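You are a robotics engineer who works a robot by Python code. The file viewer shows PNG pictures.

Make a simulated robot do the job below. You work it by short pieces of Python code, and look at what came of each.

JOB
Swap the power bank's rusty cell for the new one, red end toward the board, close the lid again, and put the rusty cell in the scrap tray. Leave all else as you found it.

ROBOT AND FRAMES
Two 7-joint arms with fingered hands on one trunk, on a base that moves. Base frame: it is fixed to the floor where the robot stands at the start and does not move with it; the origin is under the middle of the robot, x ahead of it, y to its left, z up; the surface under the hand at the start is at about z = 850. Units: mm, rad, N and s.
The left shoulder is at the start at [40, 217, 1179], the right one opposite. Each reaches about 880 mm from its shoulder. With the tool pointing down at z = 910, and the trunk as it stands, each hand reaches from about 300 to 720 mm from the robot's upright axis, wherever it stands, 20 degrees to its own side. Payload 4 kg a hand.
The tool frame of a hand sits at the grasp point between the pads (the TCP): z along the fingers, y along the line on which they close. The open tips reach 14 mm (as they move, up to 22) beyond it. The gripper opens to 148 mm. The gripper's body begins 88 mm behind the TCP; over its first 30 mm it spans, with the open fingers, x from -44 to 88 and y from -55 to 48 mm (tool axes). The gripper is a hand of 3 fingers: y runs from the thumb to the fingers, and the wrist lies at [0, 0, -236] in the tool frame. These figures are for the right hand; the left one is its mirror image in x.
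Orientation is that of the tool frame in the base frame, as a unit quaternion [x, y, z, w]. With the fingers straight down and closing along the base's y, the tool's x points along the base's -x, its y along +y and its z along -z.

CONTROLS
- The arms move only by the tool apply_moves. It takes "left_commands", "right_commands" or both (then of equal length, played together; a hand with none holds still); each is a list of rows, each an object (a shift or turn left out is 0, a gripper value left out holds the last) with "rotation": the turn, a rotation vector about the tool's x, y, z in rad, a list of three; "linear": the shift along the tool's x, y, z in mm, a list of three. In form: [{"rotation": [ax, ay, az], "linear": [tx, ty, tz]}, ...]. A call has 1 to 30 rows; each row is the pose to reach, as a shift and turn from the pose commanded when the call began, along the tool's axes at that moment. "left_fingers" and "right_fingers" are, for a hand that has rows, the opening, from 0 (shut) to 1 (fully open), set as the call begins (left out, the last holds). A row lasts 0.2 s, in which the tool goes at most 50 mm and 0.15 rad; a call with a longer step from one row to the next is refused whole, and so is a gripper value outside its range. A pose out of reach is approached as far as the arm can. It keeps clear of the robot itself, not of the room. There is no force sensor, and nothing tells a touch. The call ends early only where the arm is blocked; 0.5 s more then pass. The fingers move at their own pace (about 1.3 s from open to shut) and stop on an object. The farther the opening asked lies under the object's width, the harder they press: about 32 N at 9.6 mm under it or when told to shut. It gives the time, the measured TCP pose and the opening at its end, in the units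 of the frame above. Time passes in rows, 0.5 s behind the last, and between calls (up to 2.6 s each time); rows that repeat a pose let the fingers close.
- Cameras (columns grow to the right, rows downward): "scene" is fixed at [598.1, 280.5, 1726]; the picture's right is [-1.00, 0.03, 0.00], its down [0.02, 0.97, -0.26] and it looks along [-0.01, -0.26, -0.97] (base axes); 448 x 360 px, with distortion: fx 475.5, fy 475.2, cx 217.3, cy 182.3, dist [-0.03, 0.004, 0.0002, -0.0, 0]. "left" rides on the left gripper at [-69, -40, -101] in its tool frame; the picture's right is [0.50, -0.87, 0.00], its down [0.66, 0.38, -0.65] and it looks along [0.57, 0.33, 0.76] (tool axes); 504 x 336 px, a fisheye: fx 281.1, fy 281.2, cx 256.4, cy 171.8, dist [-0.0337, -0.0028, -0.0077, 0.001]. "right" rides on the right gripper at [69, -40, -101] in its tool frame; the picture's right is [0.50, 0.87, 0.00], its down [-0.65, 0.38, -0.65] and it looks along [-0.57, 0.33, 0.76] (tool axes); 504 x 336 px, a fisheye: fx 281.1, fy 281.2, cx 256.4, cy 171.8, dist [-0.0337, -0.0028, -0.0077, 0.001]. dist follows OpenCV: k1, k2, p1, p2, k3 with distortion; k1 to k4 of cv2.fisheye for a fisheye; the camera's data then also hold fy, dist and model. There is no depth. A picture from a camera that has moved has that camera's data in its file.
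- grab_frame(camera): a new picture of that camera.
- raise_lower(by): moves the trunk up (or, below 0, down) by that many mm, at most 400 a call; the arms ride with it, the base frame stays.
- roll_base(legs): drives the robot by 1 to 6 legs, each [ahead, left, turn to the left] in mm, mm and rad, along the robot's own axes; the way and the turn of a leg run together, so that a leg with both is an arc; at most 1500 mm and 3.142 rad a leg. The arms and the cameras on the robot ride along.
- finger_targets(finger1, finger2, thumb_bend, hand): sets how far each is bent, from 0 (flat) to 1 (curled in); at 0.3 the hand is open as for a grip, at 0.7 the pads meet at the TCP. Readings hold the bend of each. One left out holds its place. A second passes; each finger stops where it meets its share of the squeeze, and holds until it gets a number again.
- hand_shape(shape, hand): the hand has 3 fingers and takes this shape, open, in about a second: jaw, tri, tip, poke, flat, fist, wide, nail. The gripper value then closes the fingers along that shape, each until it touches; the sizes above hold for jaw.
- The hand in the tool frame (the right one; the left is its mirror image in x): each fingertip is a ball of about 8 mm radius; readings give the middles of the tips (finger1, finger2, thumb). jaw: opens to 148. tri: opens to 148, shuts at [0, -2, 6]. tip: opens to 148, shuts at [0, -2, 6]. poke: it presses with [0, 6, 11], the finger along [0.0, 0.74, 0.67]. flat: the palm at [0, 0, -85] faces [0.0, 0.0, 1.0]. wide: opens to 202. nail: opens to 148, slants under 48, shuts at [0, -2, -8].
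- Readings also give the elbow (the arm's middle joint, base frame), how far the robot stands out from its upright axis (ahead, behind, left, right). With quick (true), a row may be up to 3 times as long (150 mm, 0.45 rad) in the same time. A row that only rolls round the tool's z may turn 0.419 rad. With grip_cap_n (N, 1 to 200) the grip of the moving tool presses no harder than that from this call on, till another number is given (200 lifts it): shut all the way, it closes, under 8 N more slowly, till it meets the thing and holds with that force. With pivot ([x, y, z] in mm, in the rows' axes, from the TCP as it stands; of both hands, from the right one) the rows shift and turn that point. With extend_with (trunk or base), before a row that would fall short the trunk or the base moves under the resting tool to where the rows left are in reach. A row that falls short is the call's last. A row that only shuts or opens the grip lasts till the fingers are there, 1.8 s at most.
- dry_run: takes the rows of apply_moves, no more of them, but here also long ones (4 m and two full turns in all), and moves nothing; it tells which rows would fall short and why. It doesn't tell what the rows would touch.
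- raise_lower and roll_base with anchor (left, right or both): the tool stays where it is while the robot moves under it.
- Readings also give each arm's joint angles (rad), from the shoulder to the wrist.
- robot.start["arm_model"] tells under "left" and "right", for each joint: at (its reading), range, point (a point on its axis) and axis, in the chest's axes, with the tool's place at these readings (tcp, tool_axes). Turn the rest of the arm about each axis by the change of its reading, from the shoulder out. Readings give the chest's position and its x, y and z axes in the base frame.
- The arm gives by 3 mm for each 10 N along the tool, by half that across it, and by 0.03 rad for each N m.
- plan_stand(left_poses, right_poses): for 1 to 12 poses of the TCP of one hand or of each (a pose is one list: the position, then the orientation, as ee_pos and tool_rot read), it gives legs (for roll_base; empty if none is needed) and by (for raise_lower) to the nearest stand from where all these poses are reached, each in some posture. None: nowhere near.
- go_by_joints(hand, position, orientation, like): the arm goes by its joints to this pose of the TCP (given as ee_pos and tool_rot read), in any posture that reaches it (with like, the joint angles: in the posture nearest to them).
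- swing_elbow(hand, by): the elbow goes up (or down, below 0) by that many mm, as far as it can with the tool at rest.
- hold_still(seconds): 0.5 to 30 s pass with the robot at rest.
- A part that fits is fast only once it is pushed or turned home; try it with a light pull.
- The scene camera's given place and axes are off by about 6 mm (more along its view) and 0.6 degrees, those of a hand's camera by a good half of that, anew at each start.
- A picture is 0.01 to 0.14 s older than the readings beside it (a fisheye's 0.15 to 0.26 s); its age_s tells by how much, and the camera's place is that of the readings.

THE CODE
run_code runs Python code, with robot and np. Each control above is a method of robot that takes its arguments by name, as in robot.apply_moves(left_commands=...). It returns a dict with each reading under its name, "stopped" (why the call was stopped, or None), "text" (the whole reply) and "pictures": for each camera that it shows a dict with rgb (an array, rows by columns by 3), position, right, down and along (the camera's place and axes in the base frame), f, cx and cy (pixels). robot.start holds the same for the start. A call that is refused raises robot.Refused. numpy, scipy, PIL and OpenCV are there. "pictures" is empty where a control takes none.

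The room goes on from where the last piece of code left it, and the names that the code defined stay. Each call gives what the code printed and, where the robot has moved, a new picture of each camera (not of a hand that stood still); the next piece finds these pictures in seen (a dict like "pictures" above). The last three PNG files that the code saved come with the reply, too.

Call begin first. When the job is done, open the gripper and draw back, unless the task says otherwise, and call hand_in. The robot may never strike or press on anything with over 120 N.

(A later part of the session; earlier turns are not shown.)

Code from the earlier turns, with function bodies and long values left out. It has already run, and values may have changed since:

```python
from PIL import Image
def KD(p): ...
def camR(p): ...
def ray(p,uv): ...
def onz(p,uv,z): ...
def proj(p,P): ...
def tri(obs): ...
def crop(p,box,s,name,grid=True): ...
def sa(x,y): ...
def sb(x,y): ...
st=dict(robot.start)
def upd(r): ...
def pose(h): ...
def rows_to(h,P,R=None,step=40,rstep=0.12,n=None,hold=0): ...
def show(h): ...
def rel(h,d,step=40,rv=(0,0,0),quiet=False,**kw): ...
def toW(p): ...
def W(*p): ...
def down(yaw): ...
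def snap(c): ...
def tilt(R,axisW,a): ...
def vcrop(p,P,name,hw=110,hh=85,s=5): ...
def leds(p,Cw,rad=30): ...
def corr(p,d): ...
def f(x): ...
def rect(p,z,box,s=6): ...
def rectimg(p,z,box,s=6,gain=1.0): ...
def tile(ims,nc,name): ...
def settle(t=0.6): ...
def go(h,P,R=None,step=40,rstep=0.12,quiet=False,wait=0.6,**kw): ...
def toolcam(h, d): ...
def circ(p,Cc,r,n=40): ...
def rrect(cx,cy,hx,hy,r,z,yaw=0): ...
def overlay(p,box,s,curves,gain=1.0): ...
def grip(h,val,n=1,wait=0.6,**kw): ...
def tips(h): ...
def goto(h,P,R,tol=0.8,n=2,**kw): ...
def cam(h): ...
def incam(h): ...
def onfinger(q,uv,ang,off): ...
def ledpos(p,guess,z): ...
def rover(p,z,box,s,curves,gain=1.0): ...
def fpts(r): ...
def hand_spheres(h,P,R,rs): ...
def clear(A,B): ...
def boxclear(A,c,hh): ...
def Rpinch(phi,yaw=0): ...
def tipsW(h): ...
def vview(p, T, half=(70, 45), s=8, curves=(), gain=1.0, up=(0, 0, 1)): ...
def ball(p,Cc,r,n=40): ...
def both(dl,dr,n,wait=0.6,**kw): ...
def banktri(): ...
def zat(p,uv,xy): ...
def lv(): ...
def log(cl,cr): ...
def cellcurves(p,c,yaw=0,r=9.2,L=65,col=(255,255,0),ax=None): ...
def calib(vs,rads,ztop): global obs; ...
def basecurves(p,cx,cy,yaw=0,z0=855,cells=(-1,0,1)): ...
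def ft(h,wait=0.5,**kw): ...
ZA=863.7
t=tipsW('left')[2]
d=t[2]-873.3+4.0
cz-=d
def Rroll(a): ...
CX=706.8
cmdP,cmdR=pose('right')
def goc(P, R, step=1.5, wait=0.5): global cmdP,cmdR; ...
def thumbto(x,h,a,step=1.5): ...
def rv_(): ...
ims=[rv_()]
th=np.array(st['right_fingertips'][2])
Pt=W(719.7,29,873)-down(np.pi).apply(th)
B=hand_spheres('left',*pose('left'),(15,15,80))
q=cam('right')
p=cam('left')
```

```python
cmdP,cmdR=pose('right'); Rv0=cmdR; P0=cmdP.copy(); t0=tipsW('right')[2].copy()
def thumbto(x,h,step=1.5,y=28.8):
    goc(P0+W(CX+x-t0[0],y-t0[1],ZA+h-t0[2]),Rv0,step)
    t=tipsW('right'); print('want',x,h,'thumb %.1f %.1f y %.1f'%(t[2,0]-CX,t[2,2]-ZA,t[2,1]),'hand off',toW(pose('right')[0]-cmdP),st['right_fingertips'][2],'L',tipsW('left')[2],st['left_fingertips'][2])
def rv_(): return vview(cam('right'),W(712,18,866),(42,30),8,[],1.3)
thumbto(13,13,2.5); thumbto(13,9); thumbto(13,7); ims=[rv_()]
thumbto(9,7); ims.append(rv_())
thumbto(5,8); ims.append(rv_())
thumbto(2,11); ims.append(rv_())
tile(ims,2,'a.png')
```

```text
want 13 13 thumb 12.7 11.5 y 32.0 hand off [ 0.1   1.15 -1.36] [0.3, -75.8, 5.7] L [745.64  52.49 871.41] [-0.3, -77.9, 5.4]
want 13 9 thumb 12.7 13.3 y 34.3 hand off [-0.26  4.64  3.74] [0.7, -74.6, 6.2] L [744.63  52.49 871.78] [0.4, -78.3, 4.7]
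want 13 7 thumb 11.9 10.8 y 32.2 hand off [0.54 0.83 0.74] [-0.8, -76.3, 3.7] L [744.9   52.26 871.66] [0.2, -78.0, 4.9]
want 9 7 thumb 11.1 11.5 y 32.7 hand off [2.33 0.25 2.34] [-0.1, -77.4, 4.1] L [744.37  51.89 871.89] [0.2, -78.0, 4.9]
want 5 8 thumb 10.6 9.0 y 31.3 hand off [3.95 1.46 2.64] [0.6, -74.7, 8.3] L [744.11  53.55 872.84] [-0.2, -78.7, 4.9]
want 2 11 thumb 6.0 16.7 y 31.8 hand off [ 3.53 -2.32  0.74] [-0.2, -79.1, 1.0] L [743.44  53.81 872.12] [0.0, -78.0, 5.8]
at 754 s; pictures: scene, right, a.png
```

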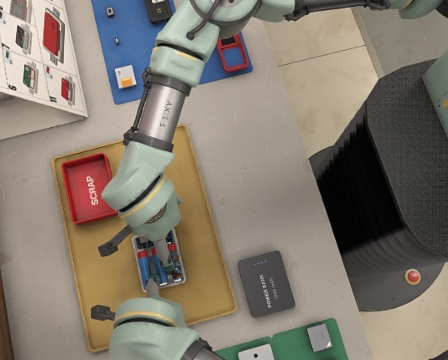

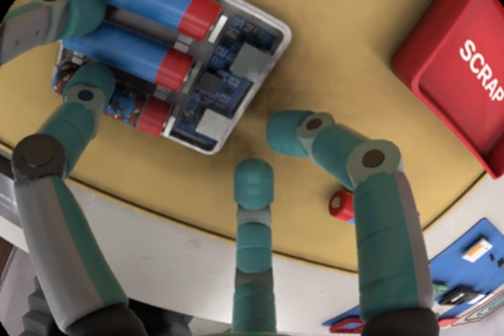

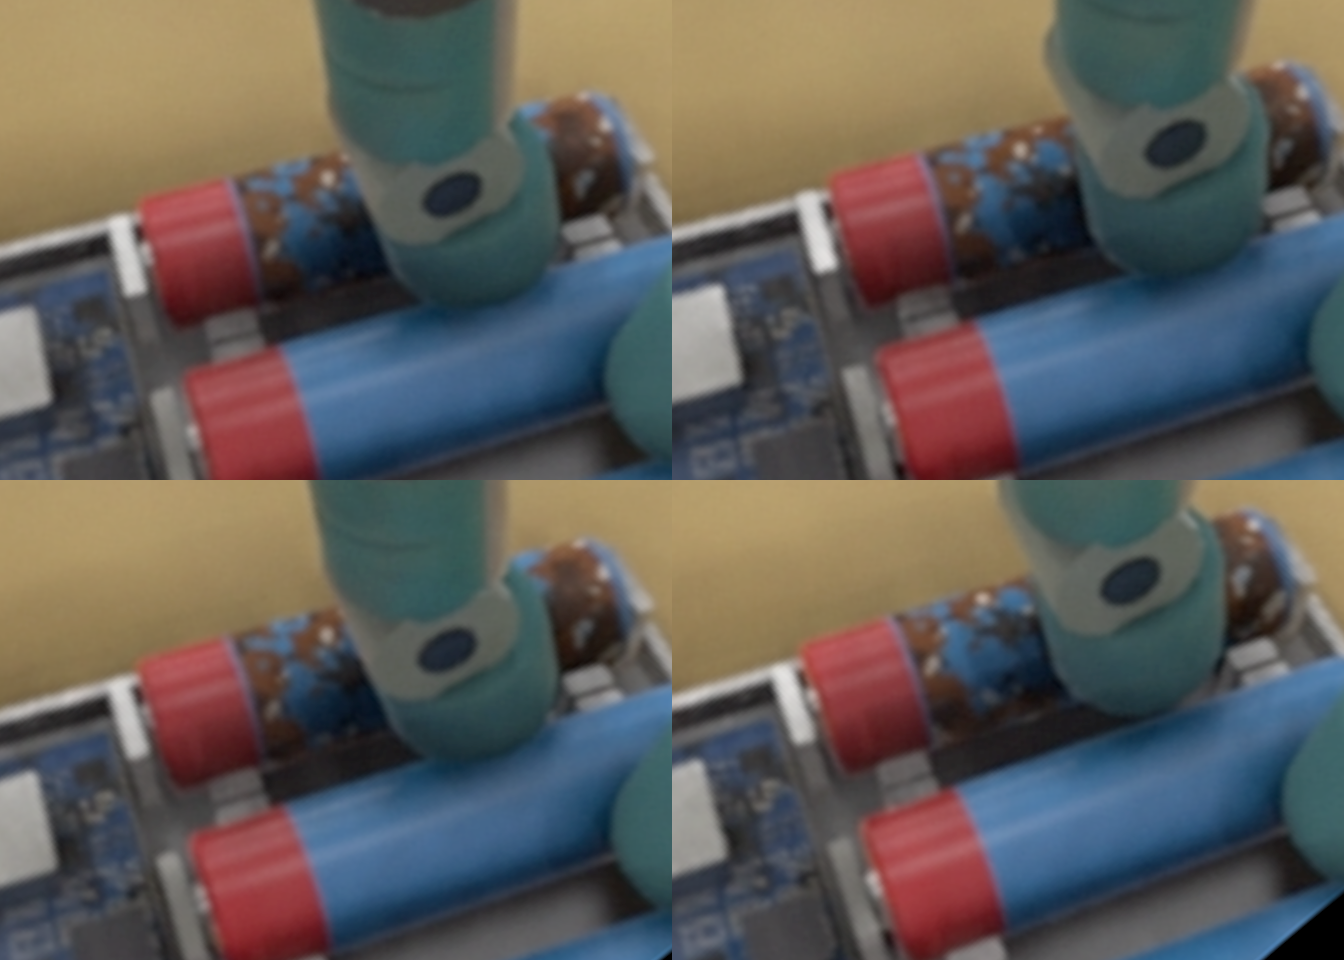

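```python
thumbto(10,17); thumbto(13,20)
rel('left',[0,0,25],step=5,quiet=True)
ft('left',thumb_bend=0.355); ft('right',thumb_bend=0.355)
t=tipsW('left')[2]; rel('left',W(0,85-t[1],0),step=10,quiet=True)
t=tipsW('left')[2]; rel('left',W(CX-21-t[0],0,0),step=12,quiet=True)
t=tipsW('left')[2]; rel('left',W(0,29-t[1],-8),step=10,quiet=True)
print(tipsW('left')[2],tipsW('right')[2])
print(clear(hand_spheres('right',*pose('right'),(15,15,76)),hand_spheres('left',*pose('left'),(15,15,76))))
q=cam('right'); p=cam('left')
tile([rover(x,ZA,(670,770,-40,80),7,basecurves(x,732.3,17,-0.005,852)+[(ball(x,W(tipsW(h)[2]),8),(255,0,0)) for h in('left','right')],1.2) for x in(q,p)],2,'a.png')
```

```text
want 10 17 thumb 8.8 16.6 y 28.4 hand off [-0.9  -0.43 -1.06] [0.3, -73.8, 4.8] L [744.1   52.78 872.05] [-0.2, -79.2, 5.7]
want 13 20 thumb 13.8 19.0 y 28.7 hand off [ 1.12 -0.14 -1.66] [0.3, -73.8, 4.8] L [744.5   53.98 872.94] [-0.6, -78.0, 4.8]
left fingers w 72.1 bend [0.66, 0.66, 0.36] tips [[-13.5, 8.1, 6.4], [12.7, 8.2, 5.5], [0.0, -78.5, 5.0]]
right fingers w 70.3 bend [0.66, 0.66, 0.36] tips [[12.9, 8.2, 6.1], [-13.4, 7.9, 5.9], [0.4, -76.1, 5.9]]
[685.39  28.2  886.46] [721.83  31.72 882.78]
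{(2, 2): 14.3}
at 769 s; pictures: scene, right, left, a.png
```

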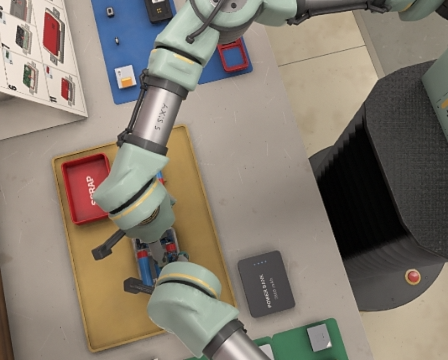

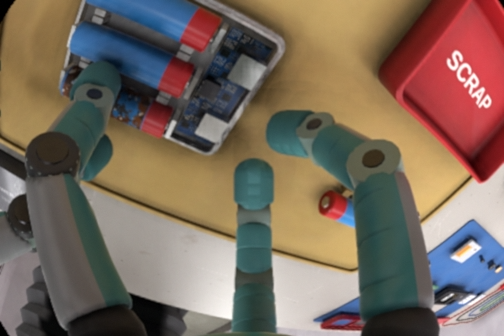

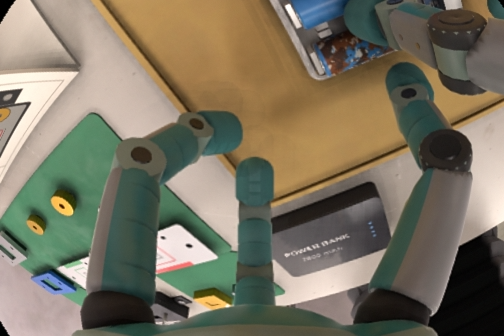

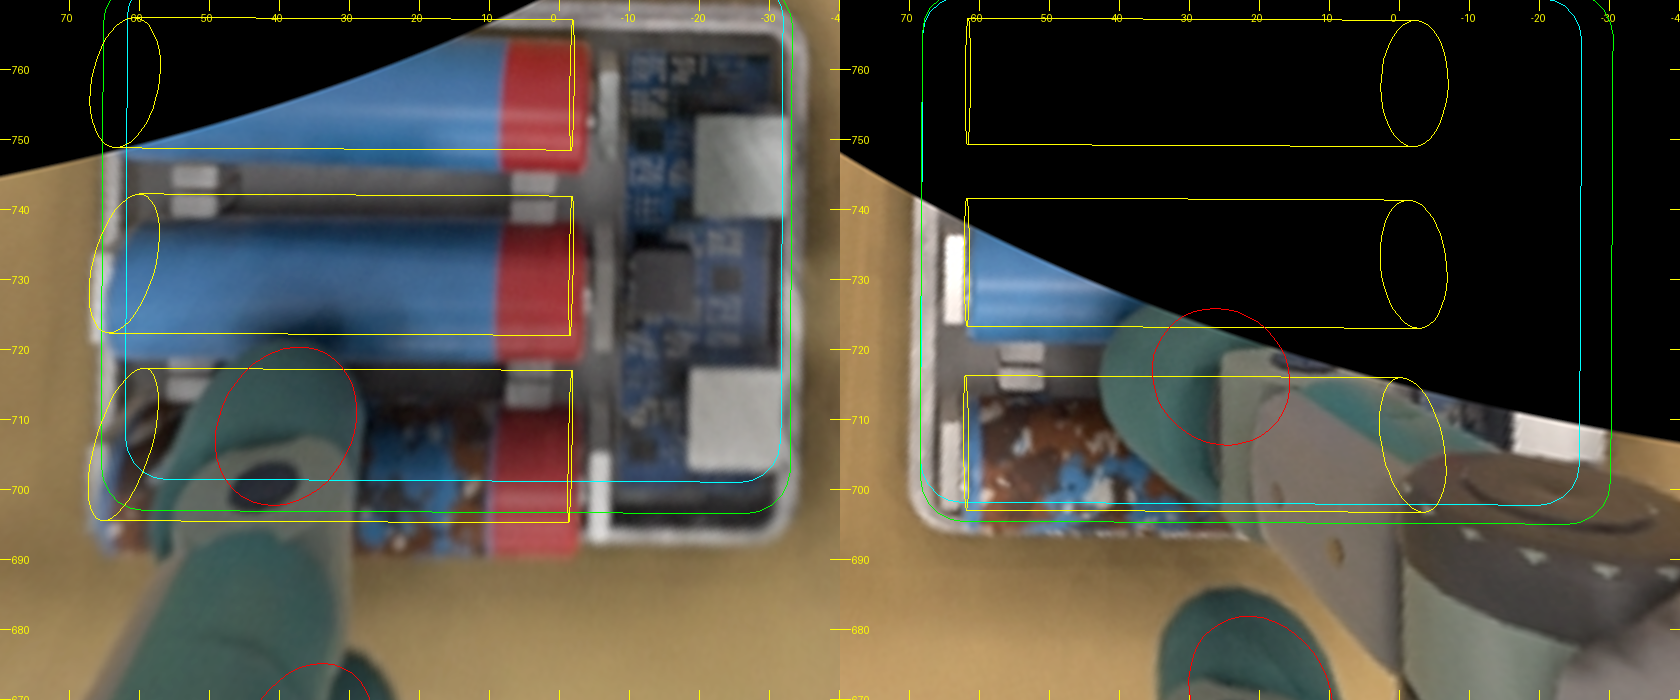

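```python
import inspect
settle(0.5)
show('left');show('right')
print(tipsW('left'));print(tipsW('right'))
```

```text
left t 769.3 pos [639.3 270.  892.1] W [685.7  106.87 892.1 ] z [-0.003, 0.008, -1.0] y [-0.238, 0.971, 0.008] w 72.0
right t 769.3 pos [710.8 132.  889.1] W [721.59 -44.35 889.1 ] z [-0.003, -0.006, -1.0] y [0.244, -0.97, 0.005] w 70.3
[[699.23 114.96 885.75]
 [673.03 115.17 886.68]
 [685.34  28.42 886.46]]
[[734.48 -52.56 882.98]
 [708.18 -52.31 883.31]
 [721.83  31.72 882.78]]
at 769 s; pictures: scene
```

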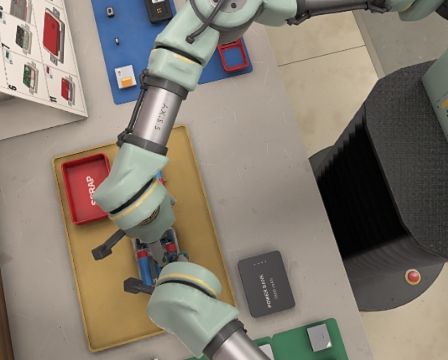

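```python
CX=703.3
pr=cam('right'); pl=cam('left')
Image.fromarray(pr['rgb']).resize((1008,672),Image.LANCZOS).save('r.png')
Image.fromarray(pl['rgb']).resize((1008,672),Image.LANCZOS).save('l.png')
T=W(712,29,868)
def cc(p): 
    o=[]
    for x in (703.3,729,754.8): o+=cellcurves(p,(x,29.5,ZA))
    return o
tile([vview(pr,T,(60,40),8,cc(pr),1.3),vview(pl,T,(60,40),8,cc(pl),1.3)],1,'v.png')
print(toW(pr['position']),toW(pl['position']))
```

```text
[788.94  -6.24 986.08] [754.55  67.18 993.82]
at 769 s; pictures: r.png, l.png, v.png
```

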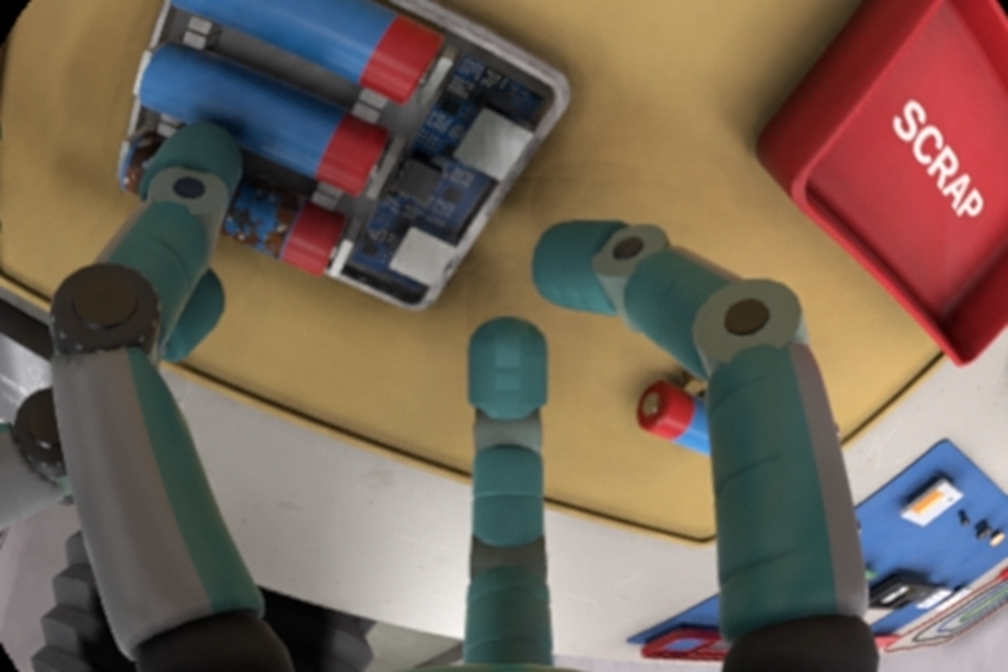

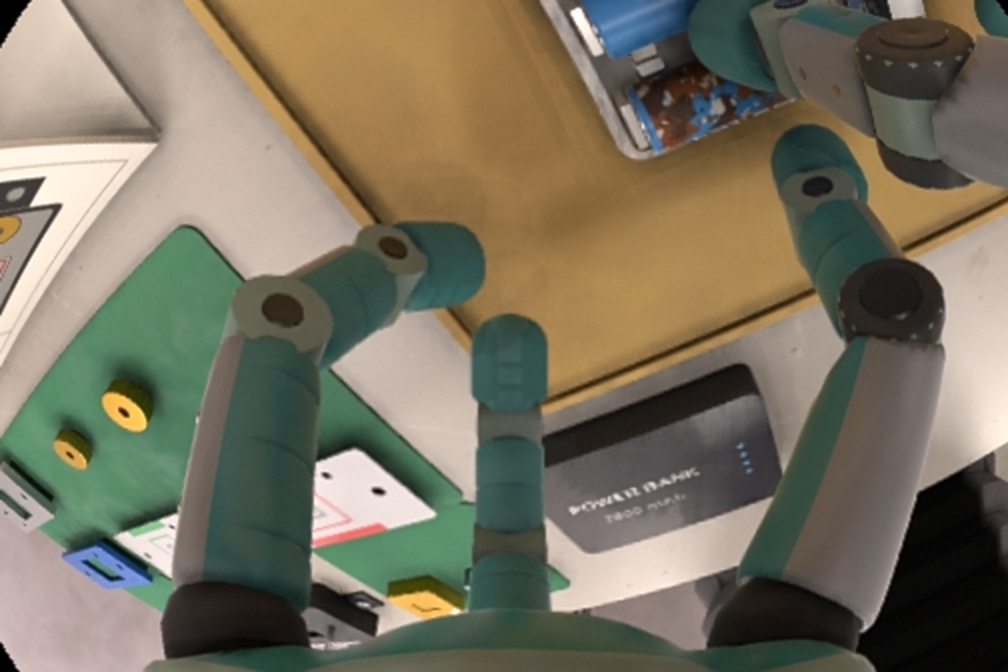

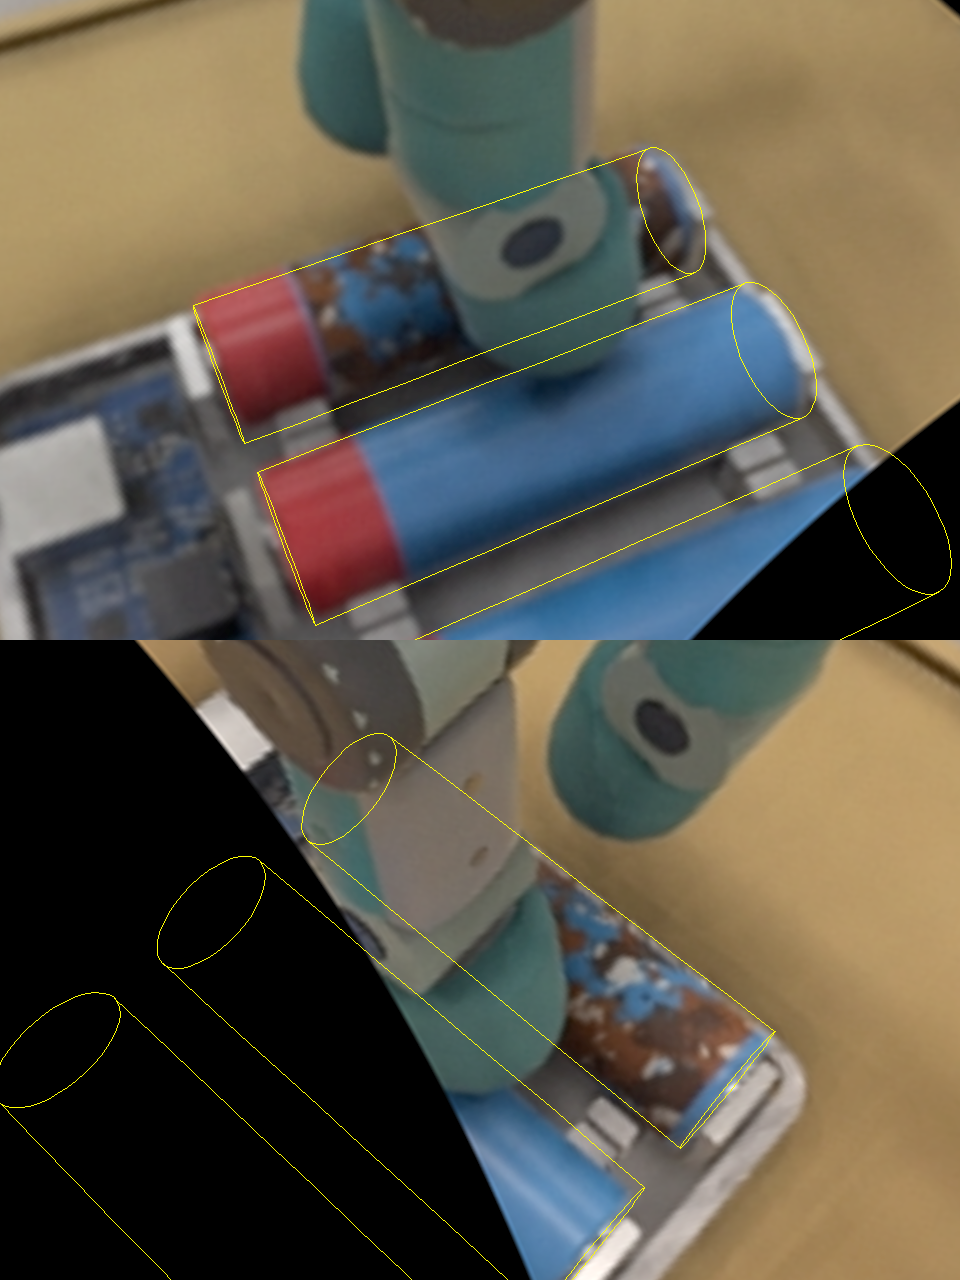

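```python
def thumb(h): return tipsW(h)[2]
def tgo(h,T,R,**kw):
    # move so that thumb tip is at T (W)
    t=np.array(st[h+'_fingertips'])[2]
    P=W(*T)-R.apply(t)
    go(h,P,R,quiet=True,**kw); print(h,'thumb',thumb(h).round(1),'give',(thumb(h)-np.array(T)).round(1))
RR=down(np.pi); RL=down(0)
tgo('right',(716.4,29.5,883),RR,step=6)
tgo('right',(716.4,29.5,877),RR,step=3)
tgo('right',(716.4,29.5,873),RR,step=2)
tgo('left',(682.5,29.5,876),RL,step=6)
tgo('left',(682.5,29.5,868.5),RL,step=3)
pr=cam('right'); pl=cam('left')
tile([vview(pr,T,(60,40),8,cc(pr),1.3),vview(pl,T,(60,40),8,cc(pl),1.3)],1,'v.png')
```

```text
right thumb [714.4  28.  883.7] give [-2.  -1.5  0.7]
right thumb [717.1  33.1 877.4] give [0.7 3.6 0.4]
right thumb [716.9  29.4 874.3] give [ 0.5 -0.1  1.3]
left thumb [682.6  31.1 873.9] give [ 0.1  1.6 -2.1]
left thumb [681.6  30.2 869.4] give [-0.9  0.7  0.9]
at 779 s; pictures: scene, right, left, v.png
```

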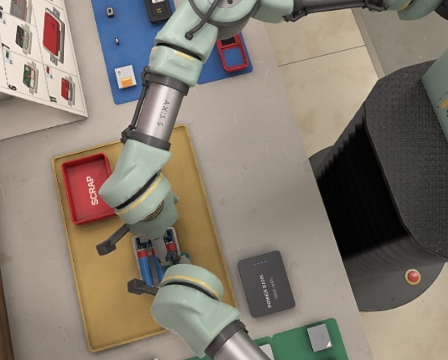

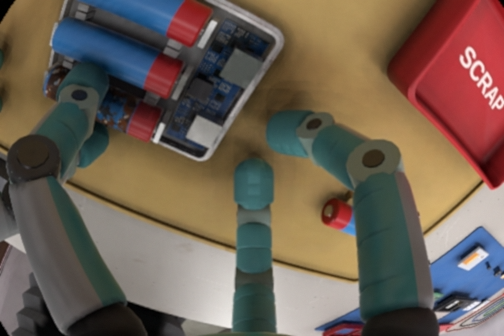

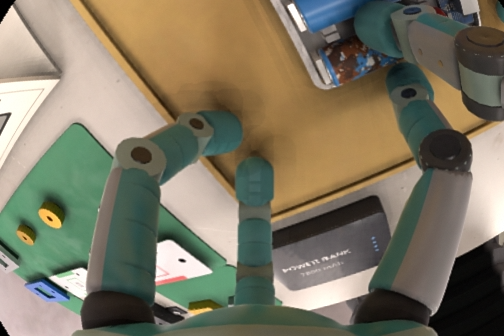

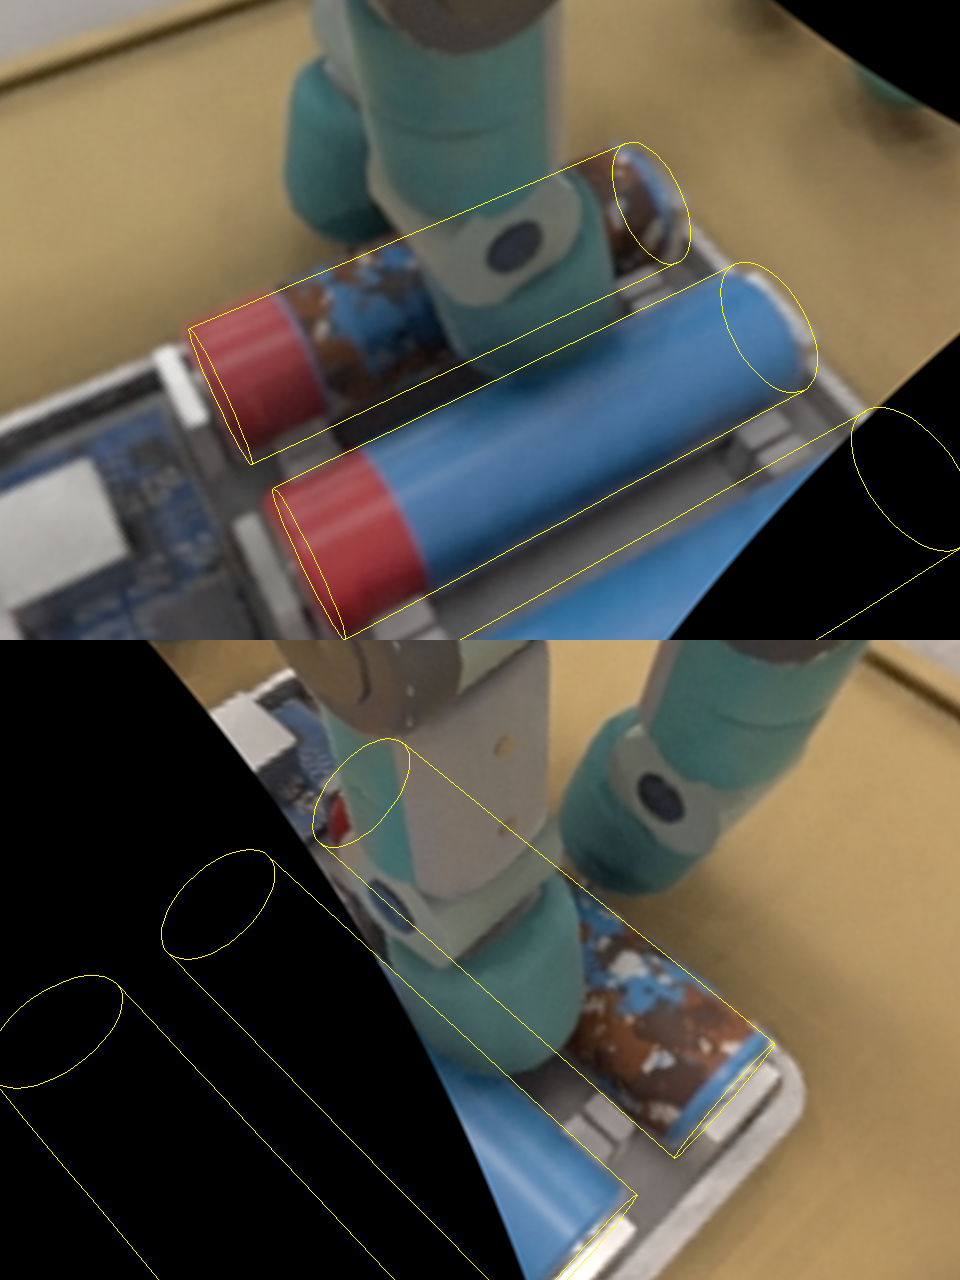

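```python
def raw(dl=None,dr=None,n=2,wait=0.6,**kw):
    # pure relative shifts (W axes) of the commanded poses
    a={}
    for h,d in (('left',dl),('right',dr)):
        if d is None: continue
        P,R=pose(h); v=R.inv().apply(W(*d))
        a[h+'_commands']=[{'linear':(v*(i+1)/n).tolist(),'rotation':[0,0,0]} for i in range(n)]
    r=upd(robot.apply_moves(**a,**kw))
    if r.get('stopped'): print('STOP',r['stopped'])
    if wait: settle(wait)
    print('L',thumb('left').round(1),toW(pose('left')[0]).round(1),'R',thumb('right').round(1),toW(pose('right')[0]).round(1))
def look2(T=None,half=(60,40),s=8,cur=None,name='v.png'):
    global pr,pl
    T=W(712,29,868) if T is None else W(*T)
    pr=cam('right'); pl=cam('left')
    ims=[]
    for p in (pr,pl):
        c=cc(p) if cur is None else cur(p)
        ims.append(vview(p,T,half,s,c,1.3))
    tile(ims,1,name)
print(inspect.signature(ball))
raw(dl=(3,0,-0.5))
raw(dl=(2,0,0),dr=(0,0,-1))
look2()
```

```text
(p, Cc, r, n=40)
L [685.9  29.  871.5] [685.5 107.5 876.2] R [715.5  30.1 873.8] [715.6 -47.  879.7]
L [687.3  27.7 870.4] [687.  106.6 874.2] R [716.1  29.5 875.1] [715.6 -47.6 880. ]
at 783 s; pictures: scene, right, left, v.png
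```

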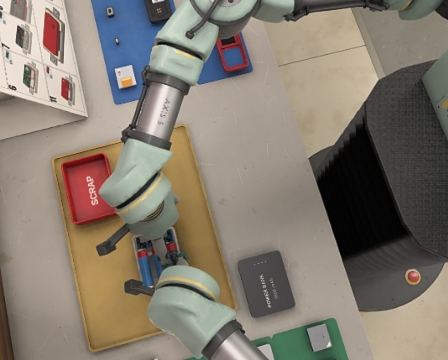

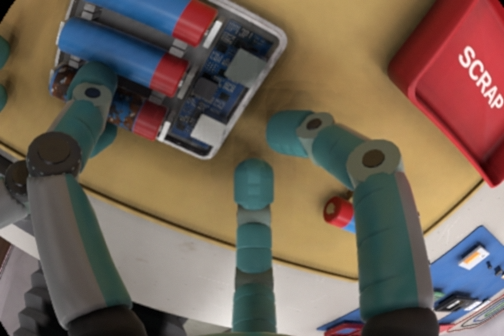

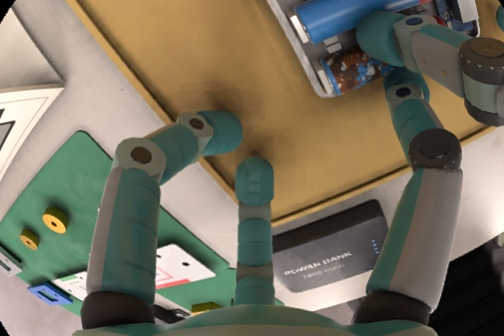

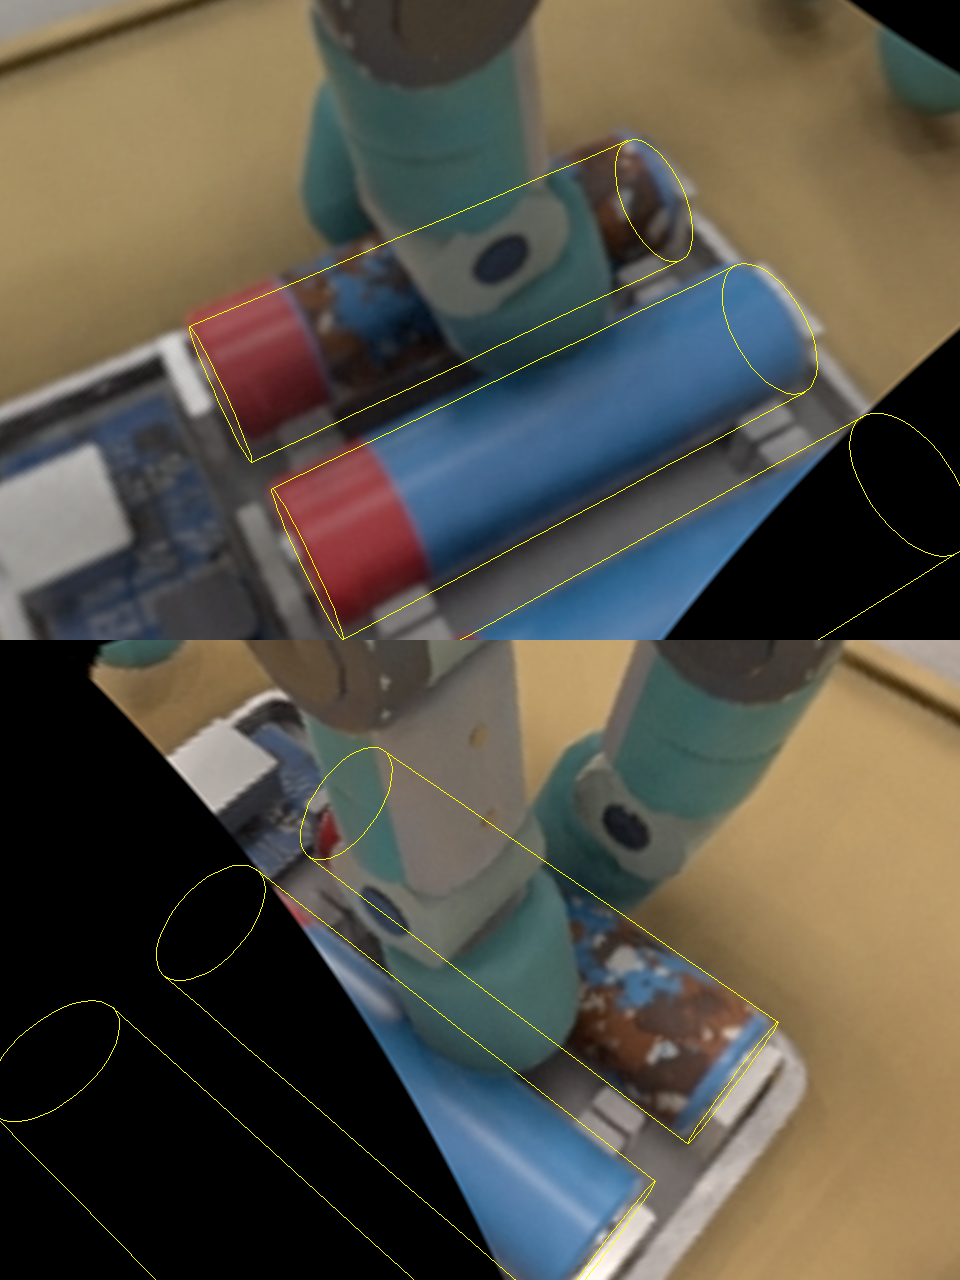

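```python
raw(dl=(2.5,0.5,-0.5),dr=(-2.5,0,0))
raw(dl=(0,0,4),dr=(0,0,4),n=4)
raw(dl=(0,0,4),dr=(0,0,4),n=4)
look2()
```

```text
L [688.1  26.6 869.6] [688.9 106.9 873.1] R [717.2  30.7 875.4] [715.6 -48.3 878.6]
L [689.5  26.9 872.9] [689.8 106.9 879.4] R [714.8  30.4 878.5] [714.3 -47.7 883.6]
L [690.3  30.4 877. ] [690.4 107.5 881.3] R [714.3  27.6 880.2] [714.5 -49.1 885.8]
at 790 s; pictures: scene, right, left, v.png
```

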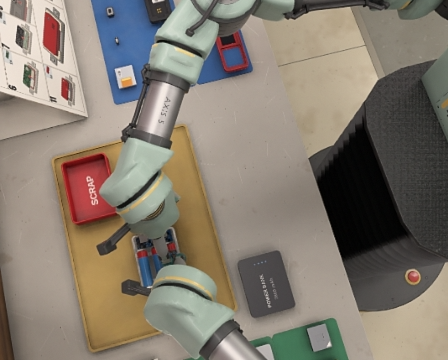

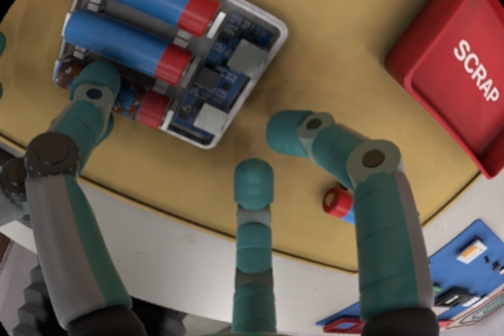

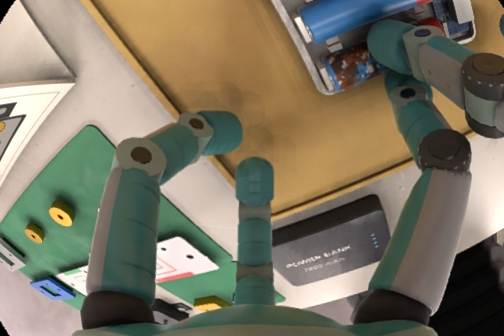

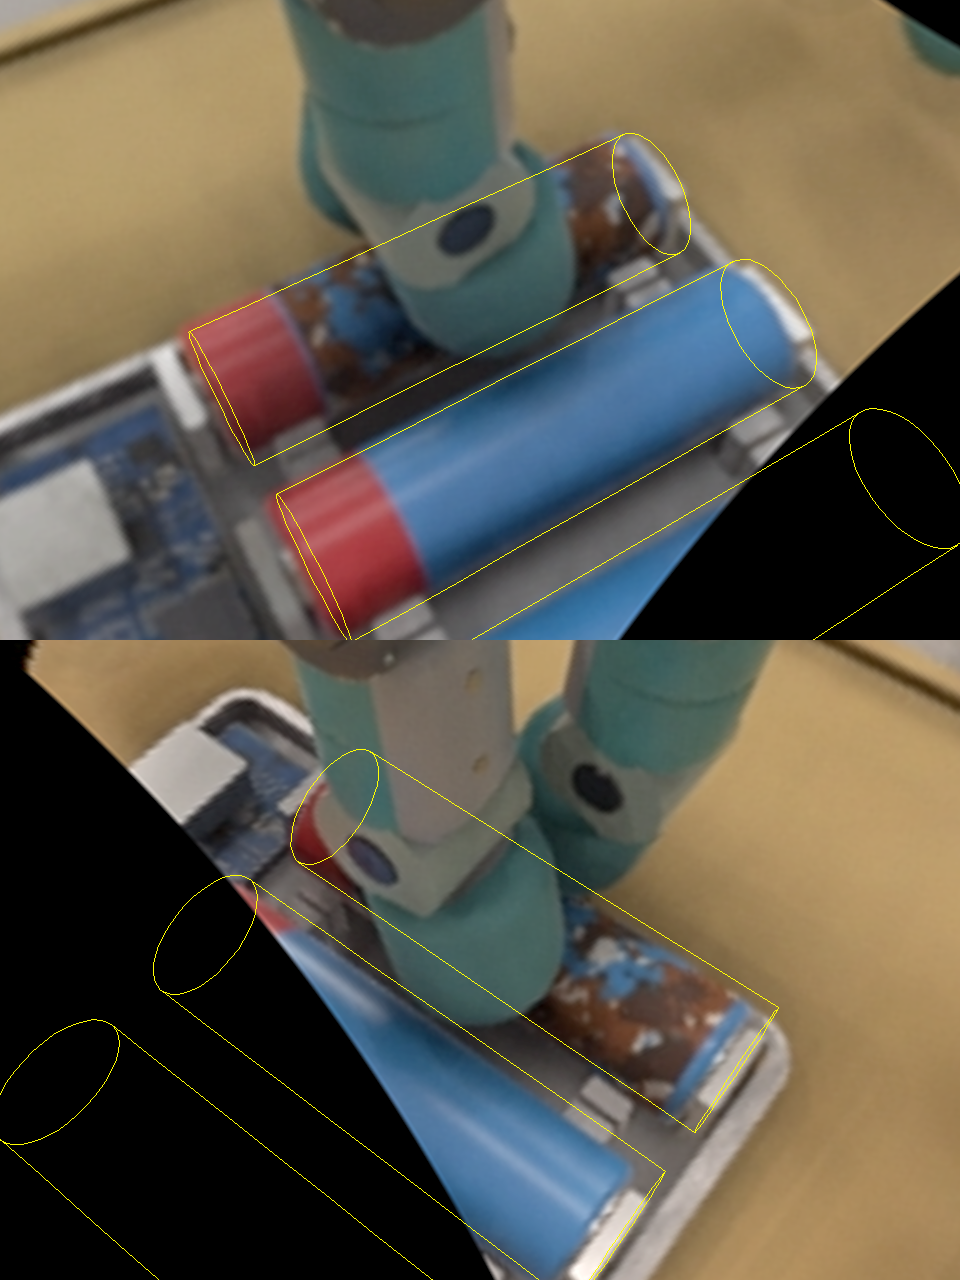

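```python
def avgcam(h,n=4):
    ps=[cam(h) for i in range(n)]
    p=dict(ps[0]); p['rgb']=np.mean([q['rgb'].astype(float) for q in ps],0).astype(np.uint8); return p
pr=avgcam('right'); pl=avgcam('left')
tile([vview(pr,W(716,51,862),(20,16),24,(),1.4),vview(pl,W(716,51,862),(20,16),24,(),1.4),vview(pr,W(716,6,862),(20,16),24,(),1.4),vview(pr,W(742,51,862),(20,16),24,(),1.4)],2,'v.png')
print(toW(pr['position']),toW(pl['position']))
```

```text
[780.98 -12.17 983.66] [760.16  65.69 983.53]
at 790 s; pictures: v.png
```

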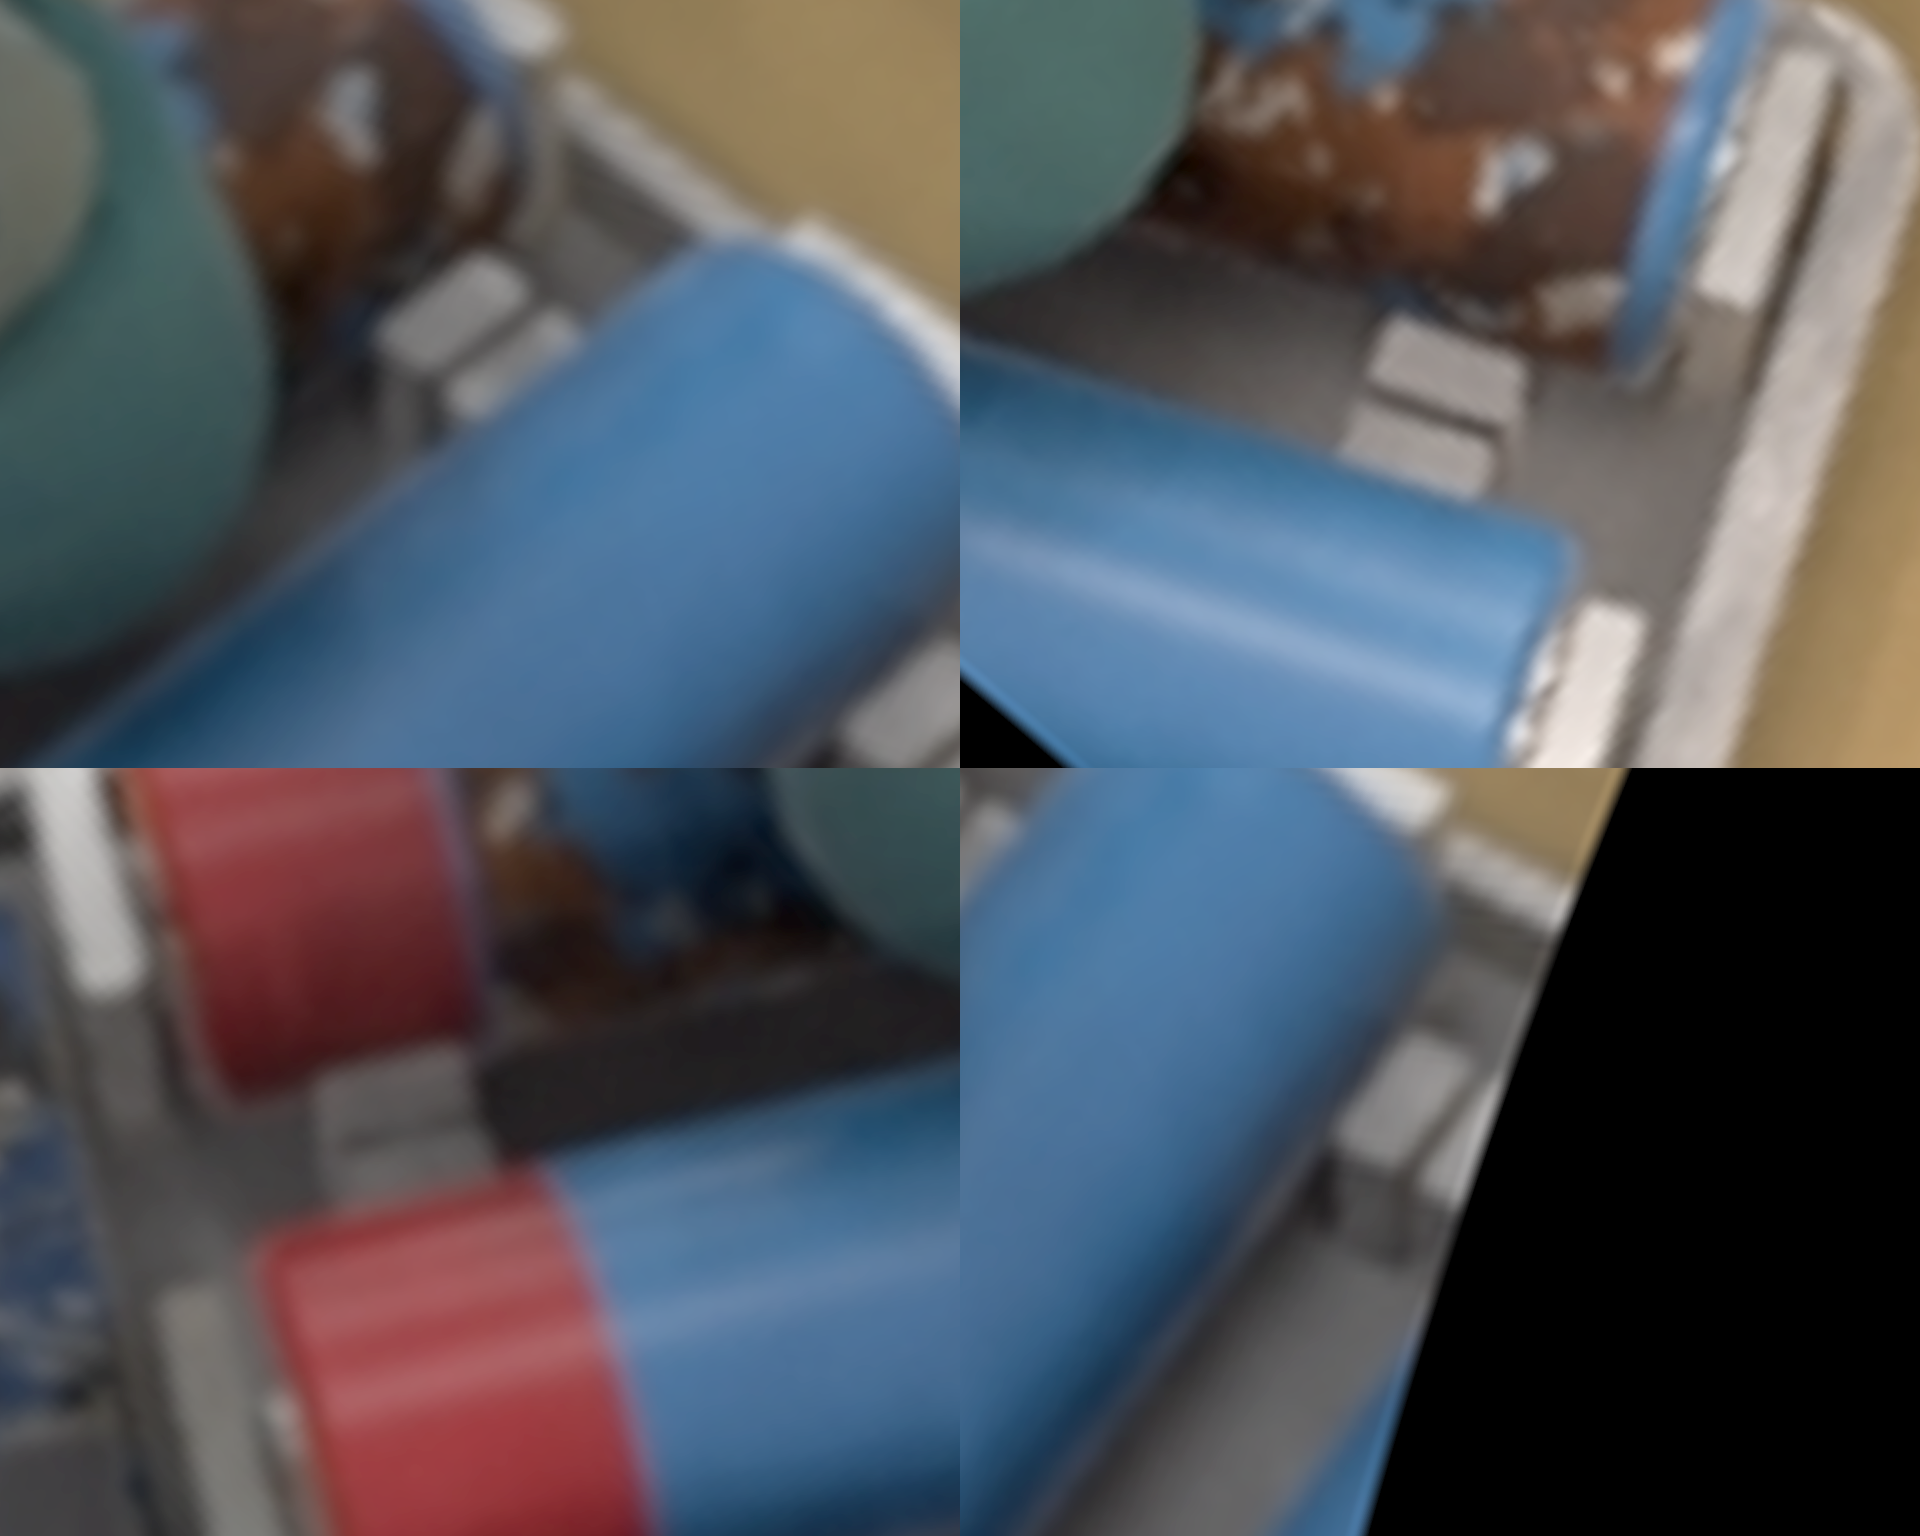

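```python
raw(dl=(-9,0,0),dr=(2,0,6))
tgo('right',(742,29.5,887),RR,step=10)
tgo('right',(742,29.5,878),RR,step=3)
raw(dr=(0,0,-3))
raw(dr=(0,0,-2))
tgo('left',(682,29.5,869),RL,step=3)
look2((716,29,868))
```

```text
L [681.9  29.7 876.2] [681.7 106.4 882.4] R [715.9  26.  884. ] [715.3 -49.2 889.5]
right thumb [740.3  29.8 888.7] give [-1.7  0.3  1.7]
right thumb [742.5  30.4 876.8] give [ 0.5  0.9 -1.2]
L [681.9  30.  876. ] [681.6 106.7 882.4] R [741.4  33.1 875.4] [741.4 -43.4 881.8]
L [681.7  29.7 876.1] [681.5 106.4 882.5] R [743.5  33.3 874.7] [743.7 -44.4 880.3]
left thumb [681.   30.2 867.8] give [-1.   0.7 -1.2]
at 800 s; pictures: scene, right, left, v.png
```

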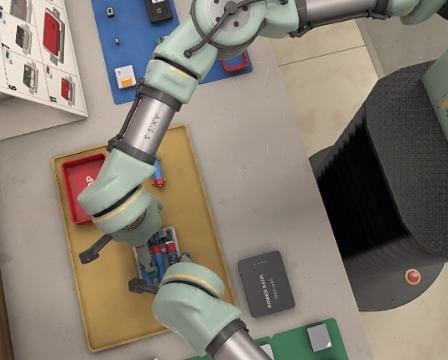

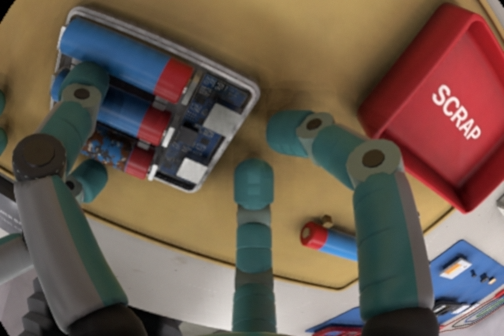

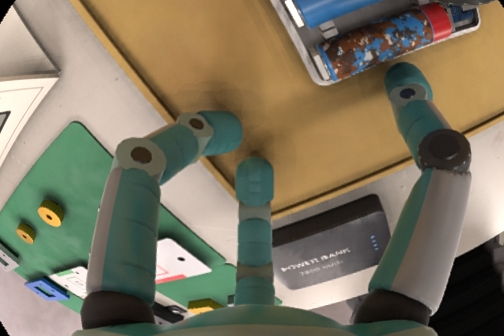

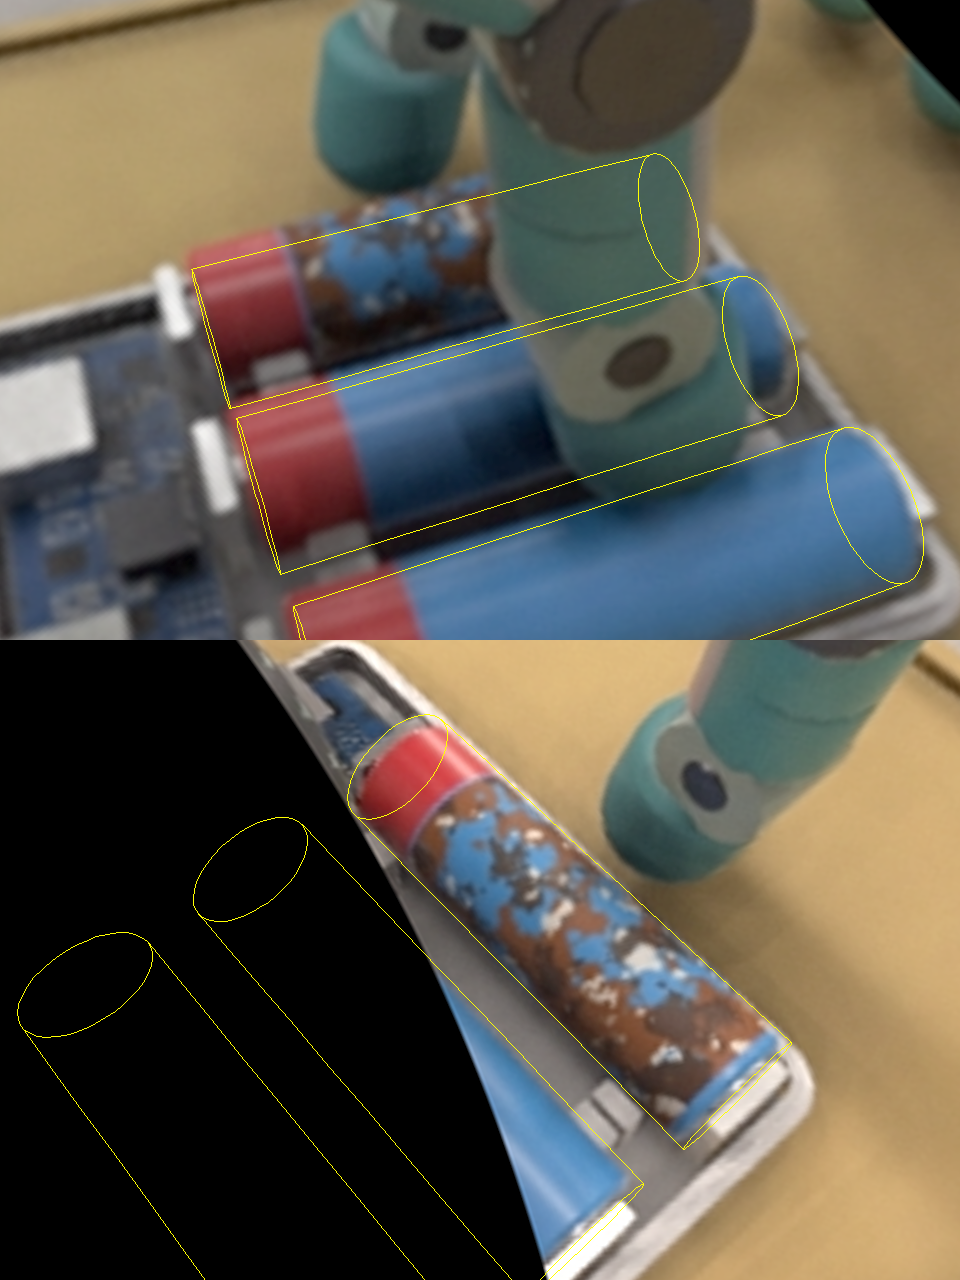

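```python
raw(dl=(4,0,0))
raw(dl=(4,0,0))
raw(dl=(2,0,0))
pa=cam('left')
raw(dl=(2,0,4),n=4)
pb=cam('left')
tile([vview(p,W(703,29,868),(45,35),10,cc(p),1.3) for p in (pa,pb)],1,'v.png')
```

```text
L [683.7  31.6 867.1] [683.5 108.3 873.5] R [742.7  33.1 874.1] [742.6 -43.7 881.1]
L [689.8  27.4 869. ] [690.2 107.1 874. ] R [743.9  33.  873.7] [743.9 -44.3 879. ]
L [692.2  26.7 870.8] [691.6 106.1 873.8] R [744.8  35.2 876.1] [744.6 -45.8 877.5]
L [692.9  26.1 874.7] [694.  104.9 880.2] R [744.2  33.2 873.5] [744.1 -45.  879.1]
at 808 s; pictures: scene, left, v.png
```

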